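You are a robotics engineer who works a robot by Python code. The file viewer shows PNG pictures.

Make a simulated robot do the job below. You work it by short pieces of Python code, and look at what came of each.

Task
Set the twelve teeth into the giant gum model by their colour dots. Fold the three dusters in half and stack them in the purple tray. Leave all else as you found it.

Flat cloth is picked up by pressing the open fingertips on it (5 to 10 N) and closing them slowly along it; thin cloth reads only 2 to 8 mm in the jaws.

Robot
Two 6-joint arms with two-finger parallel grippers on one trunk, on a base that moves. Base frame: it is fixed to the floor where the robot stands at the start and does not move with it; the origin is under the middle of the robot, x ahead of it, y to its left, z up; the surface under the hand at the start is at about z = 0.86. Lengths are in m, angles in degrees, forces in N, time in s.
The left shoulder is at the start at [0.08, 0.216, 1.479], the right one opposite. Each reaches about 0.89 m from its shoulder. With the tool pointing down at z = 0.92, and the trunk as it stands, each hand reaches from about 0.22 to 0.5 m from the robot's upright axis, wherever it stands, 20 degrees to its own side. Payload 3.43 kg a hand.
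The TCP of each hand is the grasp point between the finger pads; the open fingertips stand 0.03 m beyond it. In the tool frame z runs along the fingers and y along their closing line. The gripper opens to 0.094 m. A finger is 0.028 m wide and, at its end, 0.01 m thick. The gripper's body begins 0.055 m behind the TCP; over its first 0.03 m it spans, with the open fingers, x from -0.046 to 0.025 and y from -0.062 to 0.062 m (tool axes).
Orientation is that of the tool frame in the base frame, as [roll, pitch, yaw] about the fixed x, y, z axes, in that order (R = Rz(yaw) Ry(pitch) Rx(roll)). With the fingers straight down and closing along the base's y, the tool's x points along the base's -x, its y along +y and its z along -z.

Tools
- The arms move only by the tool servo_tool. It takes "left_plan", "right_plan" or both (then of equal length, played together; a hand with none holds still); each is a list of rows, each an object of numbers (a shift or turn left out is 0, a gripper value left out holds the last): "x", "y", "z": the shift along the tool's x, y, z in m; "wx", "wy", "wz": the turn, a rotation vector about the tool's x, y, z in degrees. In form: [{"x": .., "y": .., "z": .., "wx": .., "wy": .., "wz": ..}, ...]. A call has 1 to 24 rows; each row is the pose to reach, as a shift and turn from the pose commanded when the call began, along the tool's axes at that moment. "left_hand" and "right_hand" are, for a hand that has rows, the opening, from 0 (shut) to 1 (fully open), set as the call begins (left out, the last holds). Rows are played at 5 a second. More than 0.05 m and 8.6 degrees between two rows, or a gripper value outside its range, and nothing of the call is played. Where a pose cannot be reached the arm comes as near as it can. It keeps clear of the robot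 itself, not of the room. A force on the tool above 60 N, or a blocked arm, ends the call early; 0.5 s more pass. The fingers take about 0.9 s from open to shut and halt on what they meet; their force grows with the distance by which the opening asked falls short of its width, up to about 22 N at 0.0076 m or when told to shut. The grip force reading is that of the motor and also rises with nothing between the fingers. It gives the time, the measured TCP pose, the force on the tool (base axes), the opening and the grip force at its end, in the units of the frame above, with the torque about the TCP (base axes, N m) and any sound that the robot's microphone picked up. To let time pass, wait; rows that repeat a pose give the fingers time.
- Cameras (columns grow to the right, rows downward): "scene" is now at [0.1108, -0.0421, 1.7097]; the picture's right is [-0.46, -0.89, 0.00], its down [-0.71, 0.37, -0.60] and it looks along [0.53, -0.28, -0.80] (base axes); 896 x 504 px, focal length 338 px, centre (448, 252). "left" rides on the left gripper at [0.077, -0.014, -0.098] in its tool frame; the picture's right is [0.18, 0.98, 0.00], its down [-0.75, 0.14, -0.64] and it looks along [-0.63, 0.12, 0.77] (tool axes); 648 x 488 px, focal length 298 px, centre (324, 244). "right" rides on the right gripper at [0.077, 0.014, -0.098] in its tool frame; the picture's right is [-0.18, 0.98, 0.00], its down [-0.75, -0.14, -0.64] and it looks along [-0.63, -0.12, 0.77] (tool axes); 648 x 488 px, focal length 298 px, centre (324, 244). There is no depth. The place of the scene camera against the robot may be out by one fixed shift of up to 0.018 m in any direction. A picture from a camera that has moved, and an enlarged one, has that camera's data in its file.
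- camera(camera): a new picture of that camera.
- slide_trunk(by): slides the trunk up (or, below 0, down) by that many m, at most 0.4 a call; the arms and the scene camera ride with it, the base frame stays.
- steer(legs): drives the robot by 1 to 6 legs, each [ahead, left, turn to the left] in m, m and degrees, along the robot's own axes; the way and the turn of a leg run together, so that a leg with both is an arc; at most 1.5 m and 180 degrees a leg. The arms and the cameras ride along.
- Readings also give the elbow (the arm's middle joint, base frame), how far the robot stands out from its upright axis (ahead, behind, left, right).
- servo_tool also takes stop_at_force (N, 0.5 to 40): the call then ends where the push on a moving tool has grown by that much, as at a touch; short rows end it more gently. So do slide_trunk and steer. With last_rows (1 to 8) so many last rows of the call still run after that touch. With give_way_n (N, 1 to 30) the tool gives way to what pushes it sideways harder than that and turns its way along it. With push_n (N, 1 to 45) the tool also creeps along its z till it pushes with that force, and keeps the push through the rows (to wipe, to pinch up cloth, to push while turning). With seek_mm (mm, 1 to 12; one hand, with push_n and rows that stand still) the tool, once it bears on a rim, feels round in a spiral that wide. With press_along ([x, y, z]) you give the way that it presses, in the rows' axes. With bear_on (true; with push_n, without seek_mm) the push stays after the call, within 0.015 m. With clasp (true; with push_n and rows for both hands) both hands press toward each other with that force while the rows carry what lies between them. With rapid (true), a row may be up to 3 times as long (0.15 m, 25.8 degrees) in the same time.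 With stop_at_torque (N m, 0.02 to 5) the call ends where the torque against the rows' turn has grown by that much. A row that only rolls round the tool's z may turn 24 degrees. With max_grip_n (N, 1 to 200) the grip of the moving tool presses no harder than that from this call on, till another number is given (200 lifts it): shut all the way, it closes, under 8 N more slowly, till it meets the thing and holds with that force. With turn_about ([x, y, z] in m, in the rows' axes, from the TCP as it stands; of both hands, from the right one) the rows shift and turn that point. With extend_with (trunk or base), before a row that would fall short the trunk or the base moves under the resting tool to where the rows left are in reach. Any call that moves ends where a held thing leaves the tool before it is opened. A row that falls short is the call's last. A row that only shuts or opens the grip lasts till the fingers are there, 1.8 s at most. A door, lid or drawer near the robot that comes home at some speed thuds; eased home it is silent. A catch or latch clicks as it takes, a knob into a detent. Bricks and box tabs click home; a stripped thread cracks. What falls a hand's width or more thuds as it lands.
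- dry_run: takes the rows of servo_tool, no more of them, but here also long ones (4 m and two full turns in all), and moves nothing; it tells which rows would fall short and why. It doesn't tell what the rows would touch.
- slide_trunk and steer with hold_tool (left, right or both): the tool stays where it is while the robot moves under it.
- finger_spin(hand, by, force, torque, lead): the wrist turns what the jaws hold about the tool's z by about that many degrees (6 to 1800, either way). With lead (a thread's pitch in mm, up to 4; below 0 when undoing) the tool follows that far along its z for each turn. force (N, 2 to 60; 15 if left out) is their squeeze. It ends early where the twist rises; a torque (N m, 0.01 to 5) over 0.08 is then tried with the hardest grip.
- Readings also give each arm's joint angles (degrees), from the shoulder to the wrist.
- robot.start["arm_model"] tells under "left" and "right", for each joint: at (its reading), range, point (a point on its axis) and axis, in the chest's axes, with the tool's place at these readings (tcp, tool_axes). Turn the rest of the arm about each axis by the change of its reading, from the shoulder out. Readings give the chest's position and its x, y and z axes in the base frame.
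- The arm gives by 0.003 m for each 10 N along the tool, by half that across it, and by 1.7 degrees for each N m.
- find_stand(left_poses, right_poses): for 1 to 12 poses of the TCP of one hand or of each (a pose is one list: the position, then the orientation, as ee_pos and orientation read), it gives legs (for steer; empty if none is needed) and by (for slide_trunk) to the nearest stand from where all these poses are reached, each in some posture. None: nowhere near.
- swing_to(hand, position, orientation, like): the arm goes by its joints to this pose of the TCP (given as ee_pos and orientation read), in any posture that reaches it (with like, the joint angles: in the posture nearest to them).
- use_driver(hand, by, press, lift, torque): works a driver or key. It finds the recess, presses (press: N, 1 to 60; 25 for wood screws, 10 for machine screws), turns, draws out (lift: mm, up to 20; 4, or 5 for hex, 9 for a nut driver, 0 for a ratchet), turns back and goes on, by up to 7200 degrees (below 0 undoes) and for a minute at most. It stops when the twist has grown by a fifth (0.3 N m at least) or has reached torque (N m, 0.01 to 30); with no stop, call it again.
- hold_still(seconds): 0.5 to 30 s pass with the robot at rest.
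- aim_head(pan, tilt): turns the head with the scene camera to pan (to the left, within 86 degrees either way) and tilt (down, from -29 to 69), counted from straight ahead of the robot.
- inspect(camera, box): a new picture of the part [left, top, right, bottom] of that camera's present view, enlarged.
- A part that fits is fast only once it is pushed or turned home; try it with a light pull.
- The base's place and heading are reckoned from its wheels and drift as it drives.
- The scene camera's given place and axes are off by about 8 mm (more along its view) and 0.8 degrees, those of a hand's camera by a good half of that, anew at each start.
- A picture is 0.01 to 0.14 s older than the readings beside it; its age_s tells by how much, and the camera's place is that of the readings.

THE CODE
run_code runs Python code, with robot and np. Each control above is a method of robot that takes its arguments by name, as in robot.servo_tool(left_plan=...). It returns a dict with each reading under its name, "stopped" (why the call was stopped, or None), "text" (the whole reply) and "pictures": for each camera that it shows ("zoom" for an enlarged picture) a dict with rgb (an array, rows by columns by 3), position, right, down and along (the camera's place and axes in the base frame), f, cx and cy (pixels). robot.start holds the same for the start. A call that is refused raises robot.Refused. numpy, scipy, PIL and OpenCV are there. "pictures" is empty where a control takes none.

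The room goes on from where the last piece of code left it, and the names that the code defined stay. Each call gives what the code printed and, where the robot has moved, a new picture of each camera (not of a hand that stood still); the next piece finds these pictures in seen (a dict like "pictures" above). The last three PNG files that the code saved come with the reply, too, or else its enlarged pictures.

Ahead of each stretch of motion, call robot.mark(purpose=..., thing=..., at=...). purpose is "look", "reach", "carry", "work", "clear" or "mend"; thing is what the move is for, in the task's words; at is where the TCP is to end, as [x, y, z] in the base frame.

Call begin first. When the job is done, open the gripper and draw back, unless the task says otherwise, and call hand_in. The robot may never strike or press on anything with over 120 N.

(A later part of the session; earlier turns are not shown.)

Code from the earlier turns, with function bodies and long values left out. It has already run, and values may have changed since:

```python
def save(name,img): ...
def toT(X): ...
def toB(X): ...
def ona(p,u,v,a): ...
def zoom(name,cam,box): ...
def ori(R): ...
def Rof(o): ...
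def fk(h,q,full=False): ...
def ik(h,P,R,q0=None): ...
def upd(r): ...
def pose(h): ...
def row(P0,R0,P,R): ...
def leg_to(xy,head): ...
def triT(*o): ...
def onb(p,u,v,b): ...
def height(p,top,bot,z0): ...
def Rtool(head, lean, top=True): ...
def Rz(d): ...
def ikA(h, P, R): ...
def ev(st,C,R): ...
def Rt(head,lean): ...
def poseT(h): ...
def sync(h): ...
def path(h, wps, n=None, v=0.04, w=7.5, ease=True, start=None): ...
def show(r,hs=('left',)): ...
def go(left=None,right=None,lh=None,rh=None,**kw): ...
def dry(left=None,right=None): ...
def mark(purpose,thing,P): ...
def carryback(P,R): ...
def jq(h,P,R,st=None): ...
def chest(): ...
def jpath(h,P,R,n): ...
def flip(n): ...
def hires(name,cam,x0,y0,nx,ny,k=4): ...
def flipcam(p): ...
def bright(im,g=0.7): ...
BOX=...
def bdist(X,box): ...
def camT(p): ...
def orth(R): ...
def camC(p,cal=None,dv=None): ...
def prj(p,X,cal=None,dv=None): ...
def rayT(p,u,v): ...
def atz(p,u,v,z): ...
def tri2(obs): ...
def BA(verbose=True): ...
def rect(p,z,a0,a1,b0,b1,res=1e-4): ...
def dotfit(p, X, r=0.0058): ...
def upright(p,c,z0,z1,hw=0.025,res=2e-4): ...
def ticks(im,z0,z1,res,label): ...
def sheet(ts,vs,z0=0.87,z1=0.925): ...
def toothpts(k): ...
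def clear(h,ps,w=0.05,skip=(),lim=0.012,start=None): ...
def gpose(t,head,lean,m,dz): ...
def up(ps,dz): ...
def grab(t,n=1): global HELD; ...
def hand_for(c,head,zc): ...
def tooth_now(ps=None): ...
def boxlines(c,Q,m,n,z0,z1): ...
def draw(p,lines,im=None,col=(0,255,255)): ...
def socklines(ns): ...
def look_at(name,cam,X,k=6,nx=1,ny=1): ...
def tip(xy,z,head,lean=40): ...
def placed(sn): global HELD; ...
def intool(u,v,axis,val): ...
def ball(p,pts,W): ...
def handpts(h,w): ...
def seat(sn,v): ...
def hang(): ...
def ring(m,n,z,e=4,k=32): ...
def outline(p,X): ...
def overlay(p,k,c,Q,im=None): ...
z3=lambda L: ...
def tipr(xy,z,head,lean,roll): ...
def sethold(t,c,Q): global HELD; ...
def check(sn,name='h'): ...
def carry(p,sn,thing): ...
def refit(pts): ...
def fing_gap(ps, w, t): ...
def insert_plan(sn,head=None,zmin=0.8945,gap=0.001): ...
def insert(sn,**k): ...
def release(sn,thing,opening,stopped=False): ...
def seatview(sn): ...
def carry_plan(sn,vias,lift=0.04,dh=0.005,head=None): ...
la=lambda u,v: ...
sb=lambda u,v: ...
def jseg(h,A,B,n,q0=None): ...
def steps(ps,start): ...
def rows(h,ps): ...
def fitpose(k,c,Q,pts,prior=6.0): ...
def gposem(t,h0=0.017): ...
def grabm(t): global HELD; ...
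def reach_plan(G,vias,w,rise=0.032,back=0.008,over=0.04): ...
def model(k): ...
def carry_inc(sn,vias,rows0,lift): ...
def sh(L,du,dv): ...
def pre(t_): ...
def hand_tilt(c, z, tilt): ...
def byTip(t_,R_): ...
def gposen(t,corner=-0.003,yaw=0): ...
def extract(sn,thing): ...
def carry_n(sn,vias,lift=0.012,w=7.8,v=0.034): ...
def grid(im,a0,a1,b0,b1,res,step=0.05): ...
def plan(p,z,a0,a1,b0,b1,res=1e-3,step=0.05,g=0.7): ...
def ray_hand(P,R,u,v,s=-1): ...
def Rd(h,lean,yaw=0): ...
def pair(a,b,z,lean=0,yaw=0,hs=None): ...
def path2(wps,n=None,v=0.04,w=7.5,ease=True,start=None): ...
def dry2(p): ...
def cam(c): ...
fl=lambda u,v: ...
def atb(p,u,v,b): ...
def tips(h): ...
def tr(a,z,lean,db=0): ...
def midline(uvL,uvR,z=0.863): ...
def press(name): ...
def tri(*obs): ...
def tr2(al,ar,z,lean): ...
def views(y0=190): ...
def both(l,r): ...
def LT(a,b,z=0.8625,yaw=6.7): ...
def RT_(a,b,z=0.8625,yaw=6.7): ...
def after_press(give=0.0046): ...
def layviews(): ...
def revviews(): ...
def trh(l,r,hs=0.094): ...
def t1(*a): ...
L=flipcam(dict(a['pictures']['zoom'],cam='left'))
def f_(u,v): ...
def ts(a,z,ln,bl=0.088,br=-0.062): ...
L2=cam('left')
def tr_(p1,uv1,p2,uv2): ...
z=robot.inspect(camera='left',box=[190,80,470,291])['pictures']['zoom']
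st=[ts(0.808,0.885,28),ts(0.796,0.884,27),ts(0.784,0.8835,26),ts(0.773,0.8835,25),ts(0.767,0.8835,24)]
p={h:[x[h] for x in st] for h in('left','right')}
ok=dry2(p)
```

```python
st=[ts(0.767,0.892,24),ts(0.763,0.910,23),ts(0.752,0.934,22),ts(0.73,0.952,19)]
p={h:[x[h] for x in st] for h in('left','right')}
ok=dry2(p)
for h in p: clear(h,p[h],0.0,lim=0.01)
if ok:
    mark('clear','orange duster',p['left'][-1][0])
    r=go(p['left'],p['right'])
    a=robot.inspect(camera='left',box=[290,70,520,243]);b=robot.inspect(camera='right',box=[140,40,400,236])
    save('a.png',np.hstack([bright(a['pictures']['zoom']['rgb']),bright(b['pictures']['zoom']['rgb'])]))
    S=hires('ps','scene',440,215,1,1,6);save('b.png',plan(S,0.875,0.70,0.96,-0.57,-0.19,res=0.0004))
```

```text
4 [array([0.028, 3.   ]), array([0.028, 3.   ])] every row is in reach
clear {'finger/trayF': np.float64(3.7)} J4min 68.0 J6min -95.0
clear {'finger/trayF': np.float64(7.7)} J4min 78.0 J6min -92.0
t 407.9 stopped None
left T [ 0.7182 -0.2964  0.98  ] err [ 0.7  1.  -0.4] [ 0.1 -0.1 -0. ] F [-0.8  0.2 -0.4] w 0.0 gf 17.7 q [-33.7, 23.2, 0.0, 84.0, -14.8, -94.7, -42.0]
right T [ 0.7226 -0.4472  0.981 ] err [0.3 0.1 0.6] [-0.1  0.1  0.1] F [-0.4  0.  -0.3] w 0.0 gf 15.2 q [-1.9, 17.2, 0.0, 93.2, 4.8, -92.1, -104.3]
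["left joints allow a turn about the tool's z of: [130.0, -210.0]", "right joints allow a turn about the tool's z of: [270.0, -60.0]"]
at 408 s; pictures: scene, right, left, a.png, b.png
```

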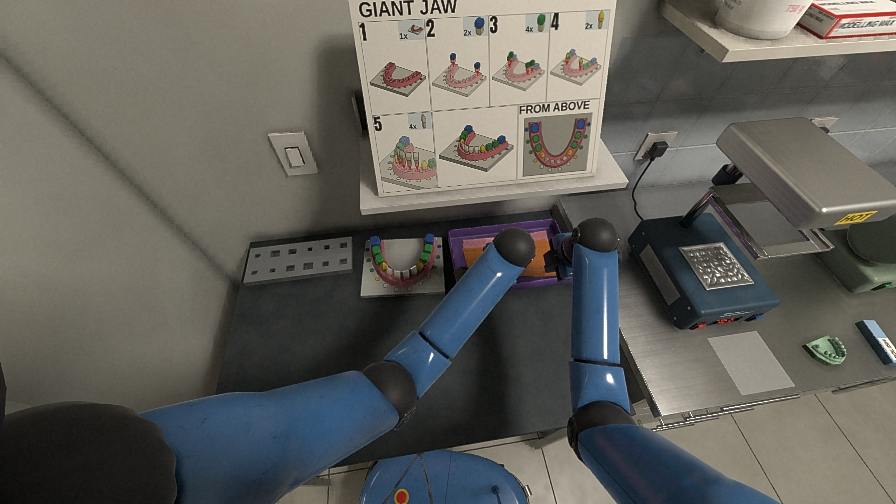

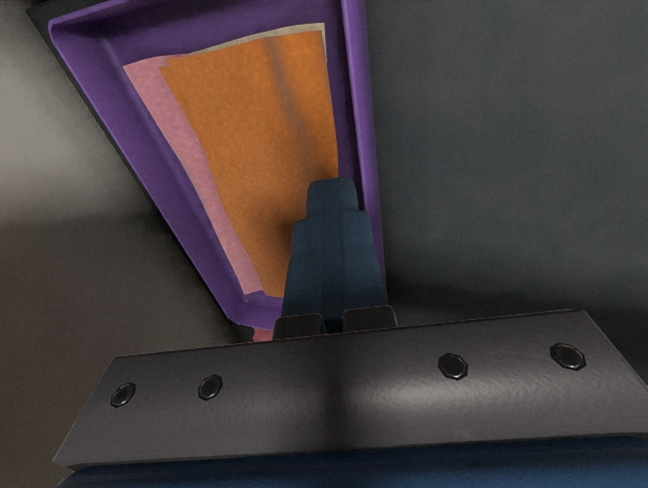

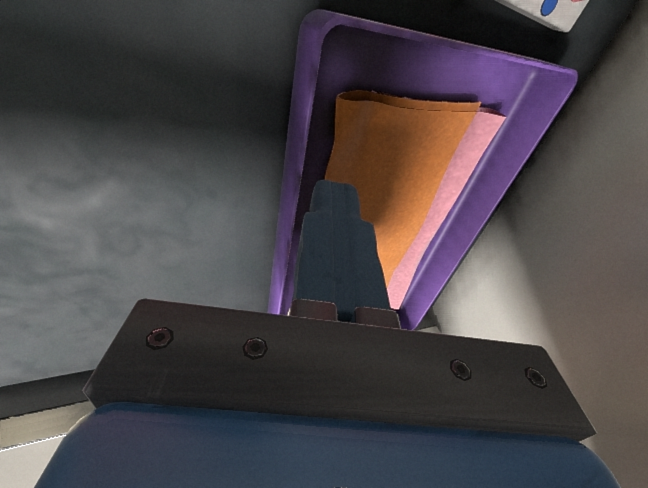

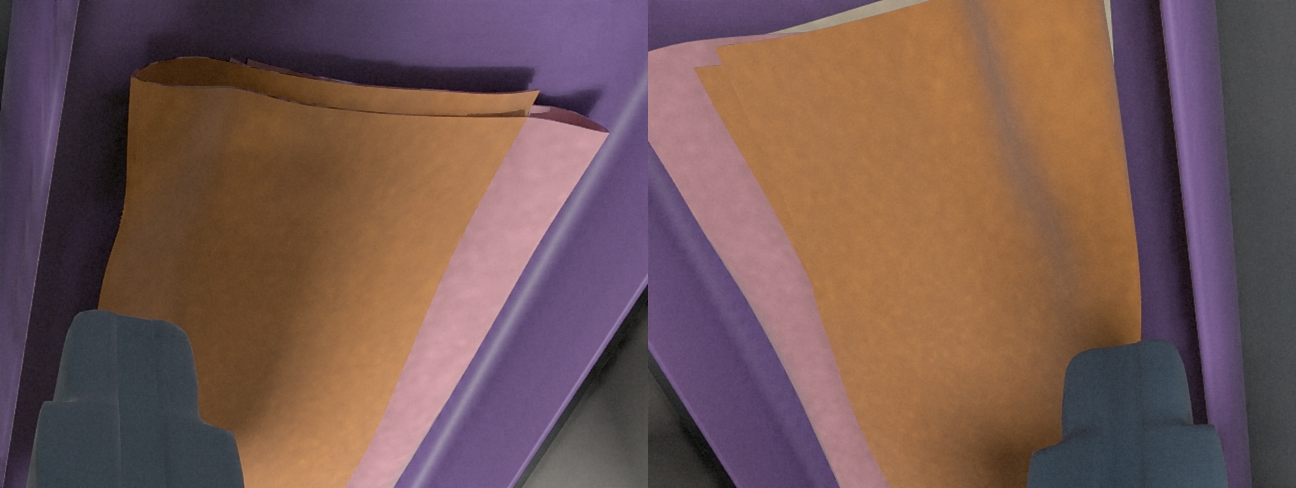

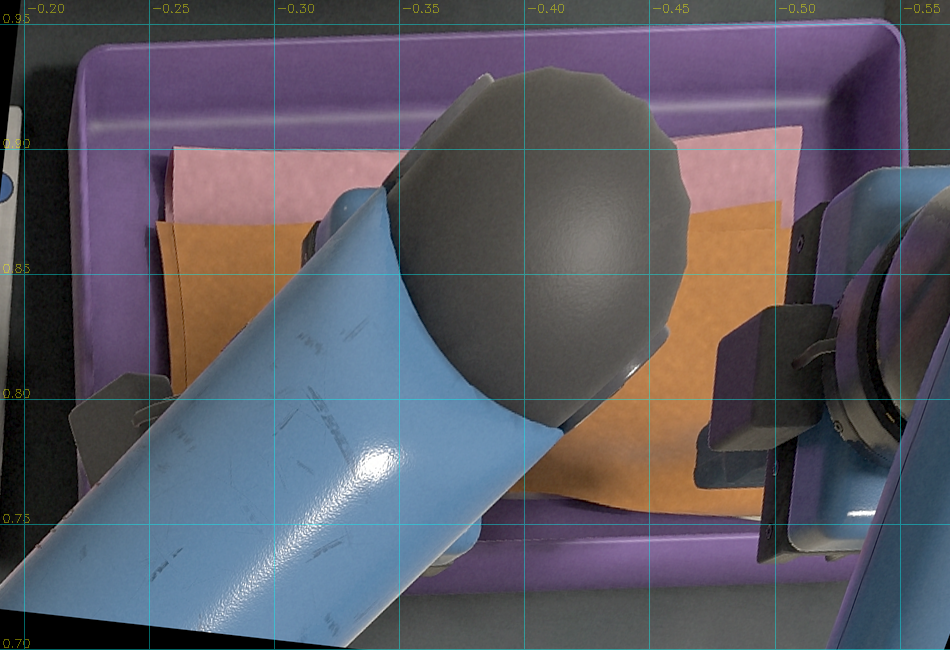

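```python
wp=[pair(0.54,-0.30,0.955,15,0,hs=0.12)]
p=path2(wp,v=0.04);ok=dry2(p)
for h in p: clear(h,p[h],0.094,lim=0.03)
print(ok)
```

```text
7 [array([0.037, 0.731]), array([0.032, 0.731])] every row is in reach
clear {} J4min 85.0 J6min -109.0
clear {} J4min 94.0 J6min -102.0
True
at 408 s; pictures: scene
```

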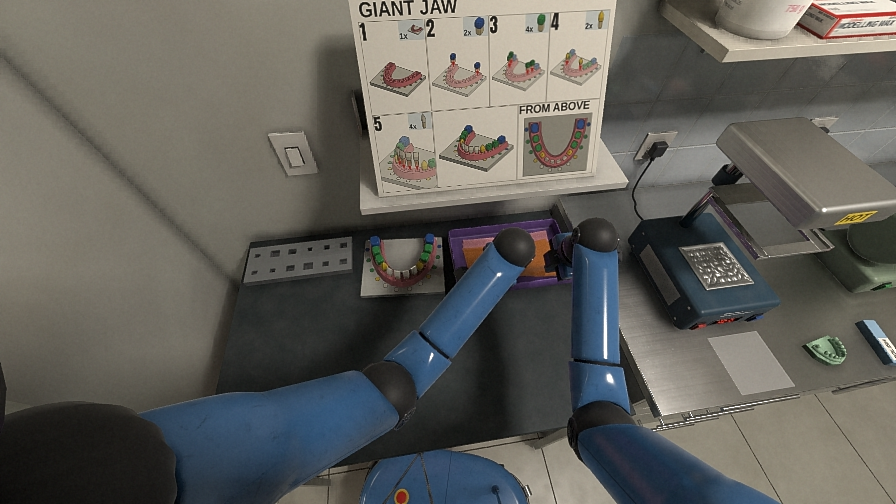

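```python
mark('clear','dusters',p['left'][-1][0])
r=go(p['left'],p['right'],1,1)
S=hires('ps','scene',440,215,1,1,6);save('b.png',plan(S,0.875,0.70,0.96,-0.57,-0.19,res=0.0004))
save('c.png',S['rgb'])
T_=robot.inspect(camera='scene',box=[330,222,479,306])['pictures']['zoom'];save('a.png',T_['rgb'])
```

```text
t 410.0 stopped None
left T [ 0.533  -0.1799  0.9839] err [ 0.8  0.1 -0.1] [-0.2 -0.   0.4] F [-0.6  0.9  0.6] w 0.0938 gf 0.0 q [-43.8, -6.9, 0.0, 124.1, -13.6, -108.7, -35.8]
right T [ 0.5325 -0.4199  0.985 ] err [0.2 0.1 1. ] [-0.  -0.1 -0. ] F [ 0.4 -1.  -1.9] w 0.0938 gf 0.0 q [0.7, -9.8, 0.0, 127.0, 4.2, -102.6, -104.6]
["left joints allow a turn about the tool's z of: [130.0, -200.0]", "right joints allow a turn about the tool's z of: [270.0, -60.0]"]
at 410 s; pictures: scene, right, left, b.png, c.png, a.png
```

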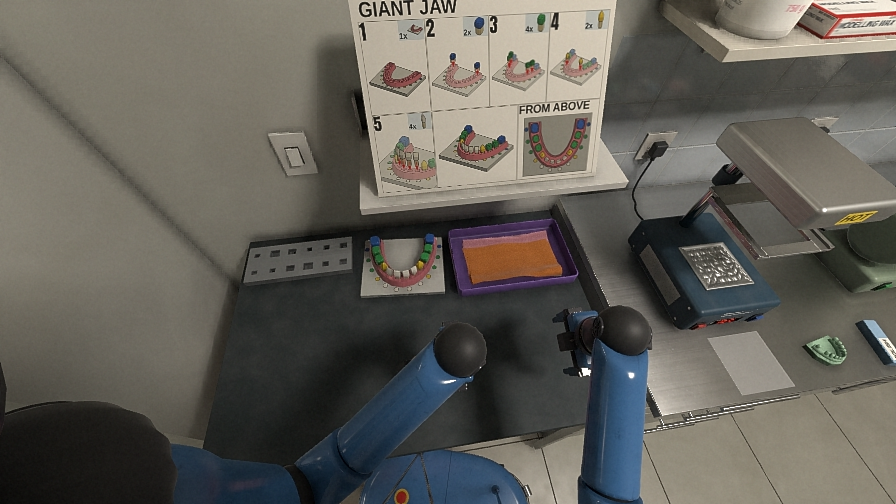

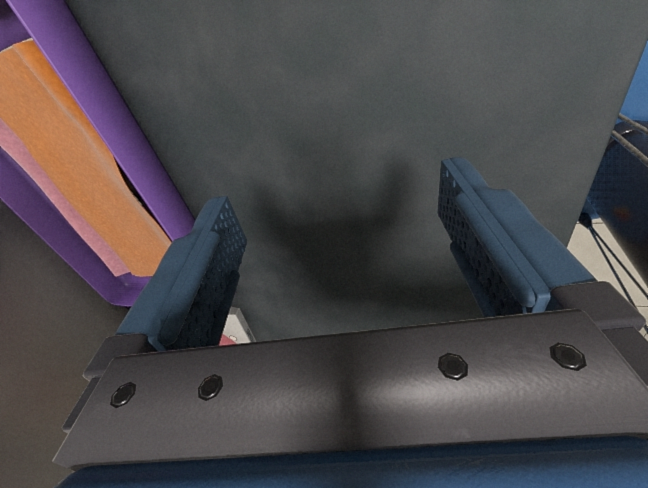

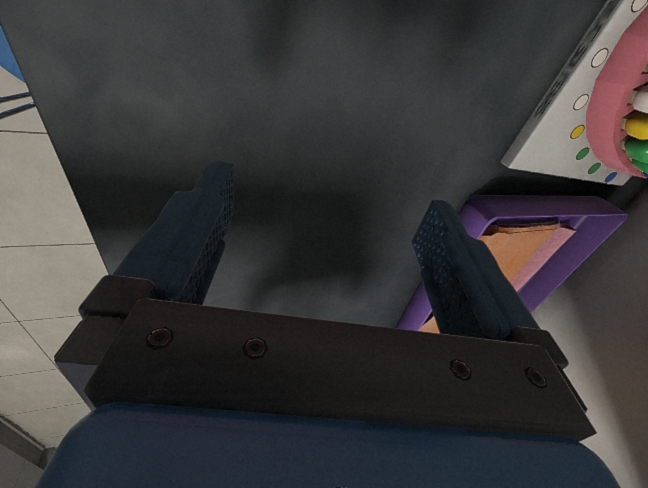

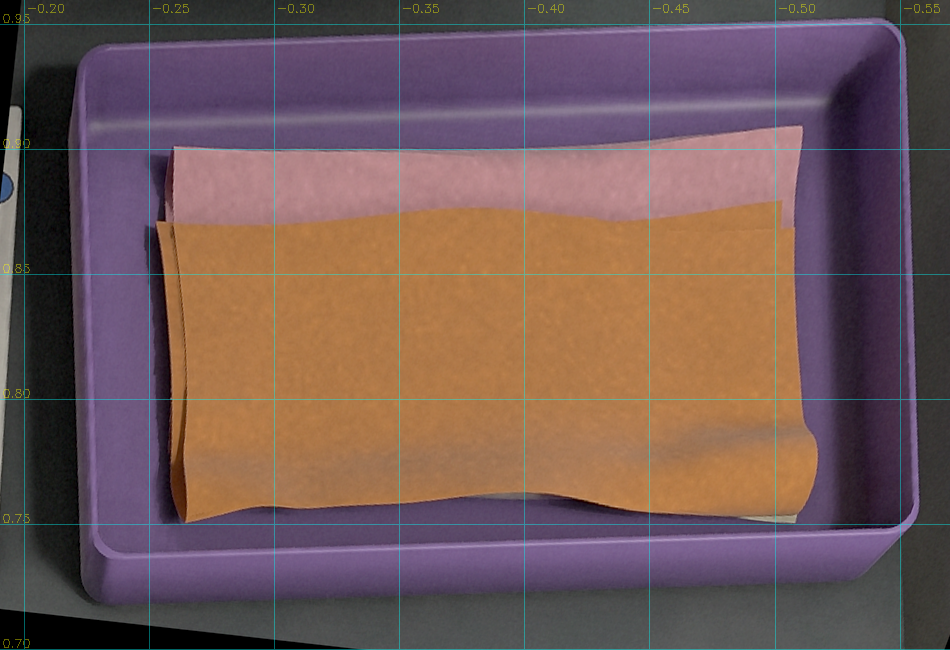

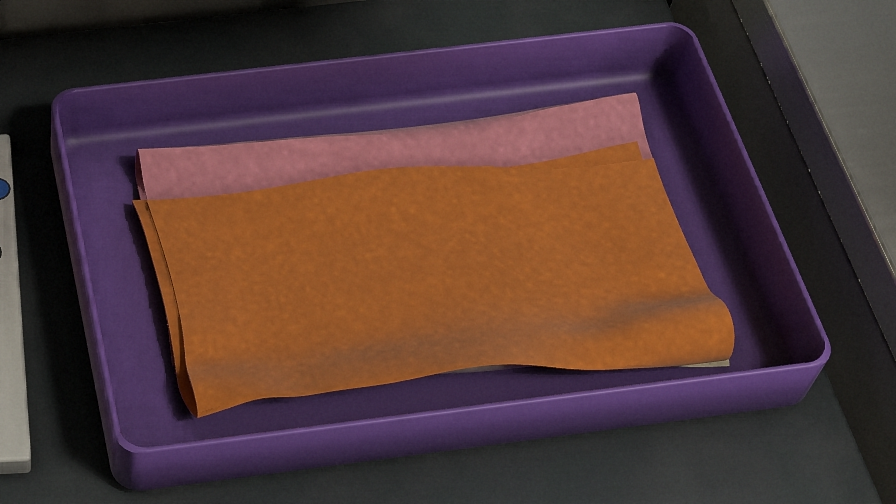

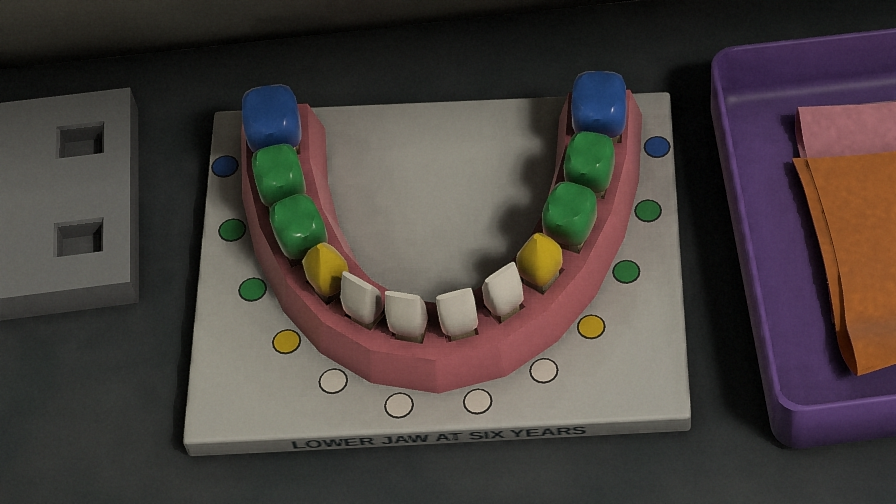

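```python
s0=robot.start['pictures']['scene'];s1=robot.camera(camera='scene')['pictures']['scene']
save('a.png',np.vstack([s0['rgb'],s1['rgb']]))
z=robot.inspect(camera='scene',box=[340,0,660,200])['pictures']['zoom'];save('b.png',z['rgb'])
P0=dict(s0,cam='scene');P1=dict(s1,cam='scene')
save('c.png',np.vstack([plan(P0,0.865,0.38,1.0,-1.0,0.42,res=0.0015,step=0.1),plan(P1,0.865,0.38,1.0,-1.0,0.42,res=0.0015,step=0.1)]))
```

```text
at 410 s; pictures: a.png, b.png, c.png
```

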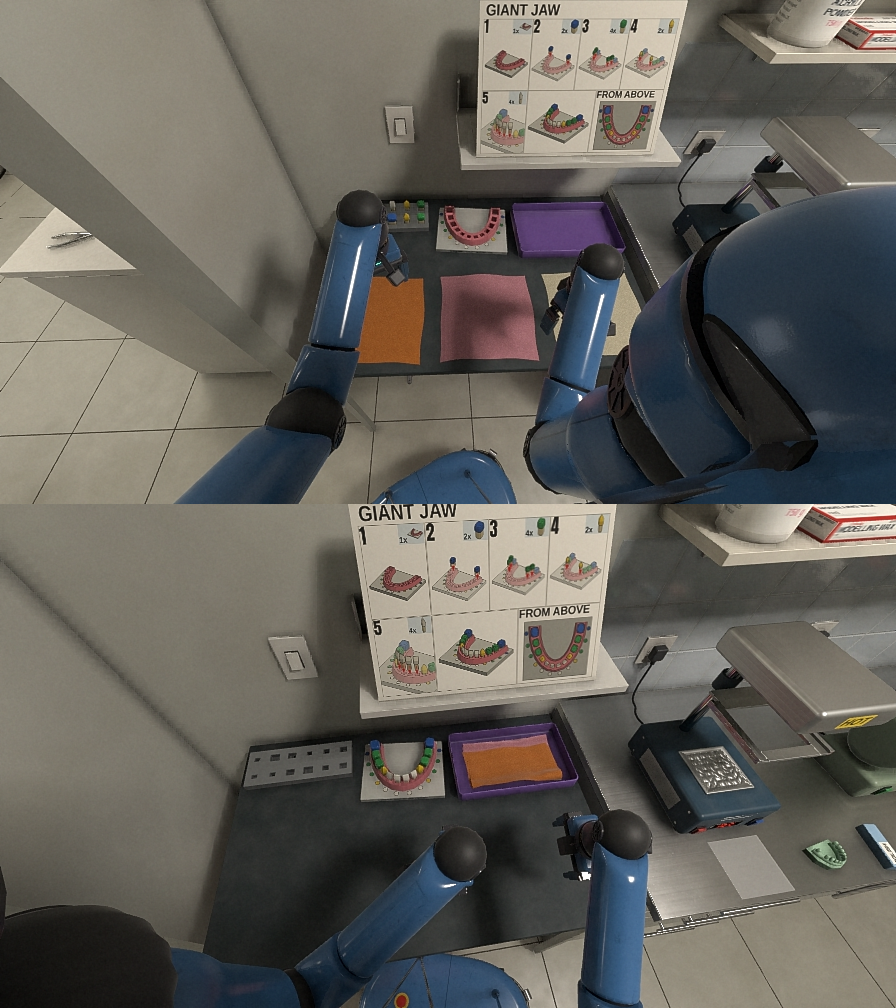

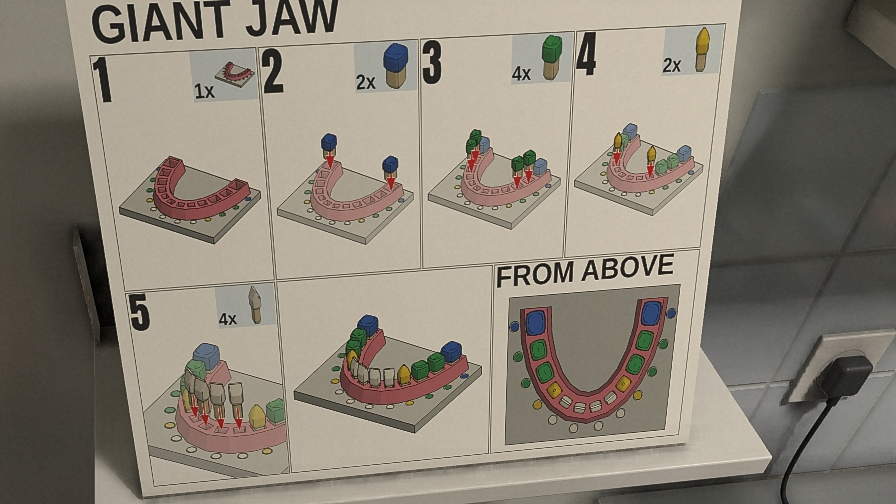

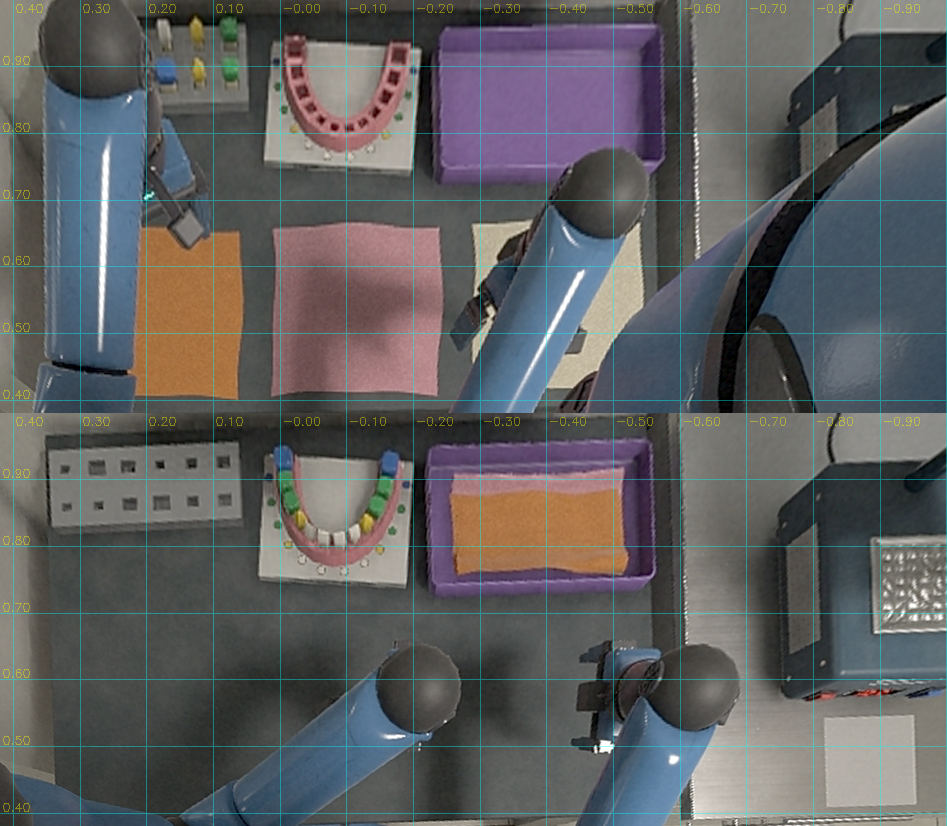

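Request:
hand_in()

```text
Handed in.
```

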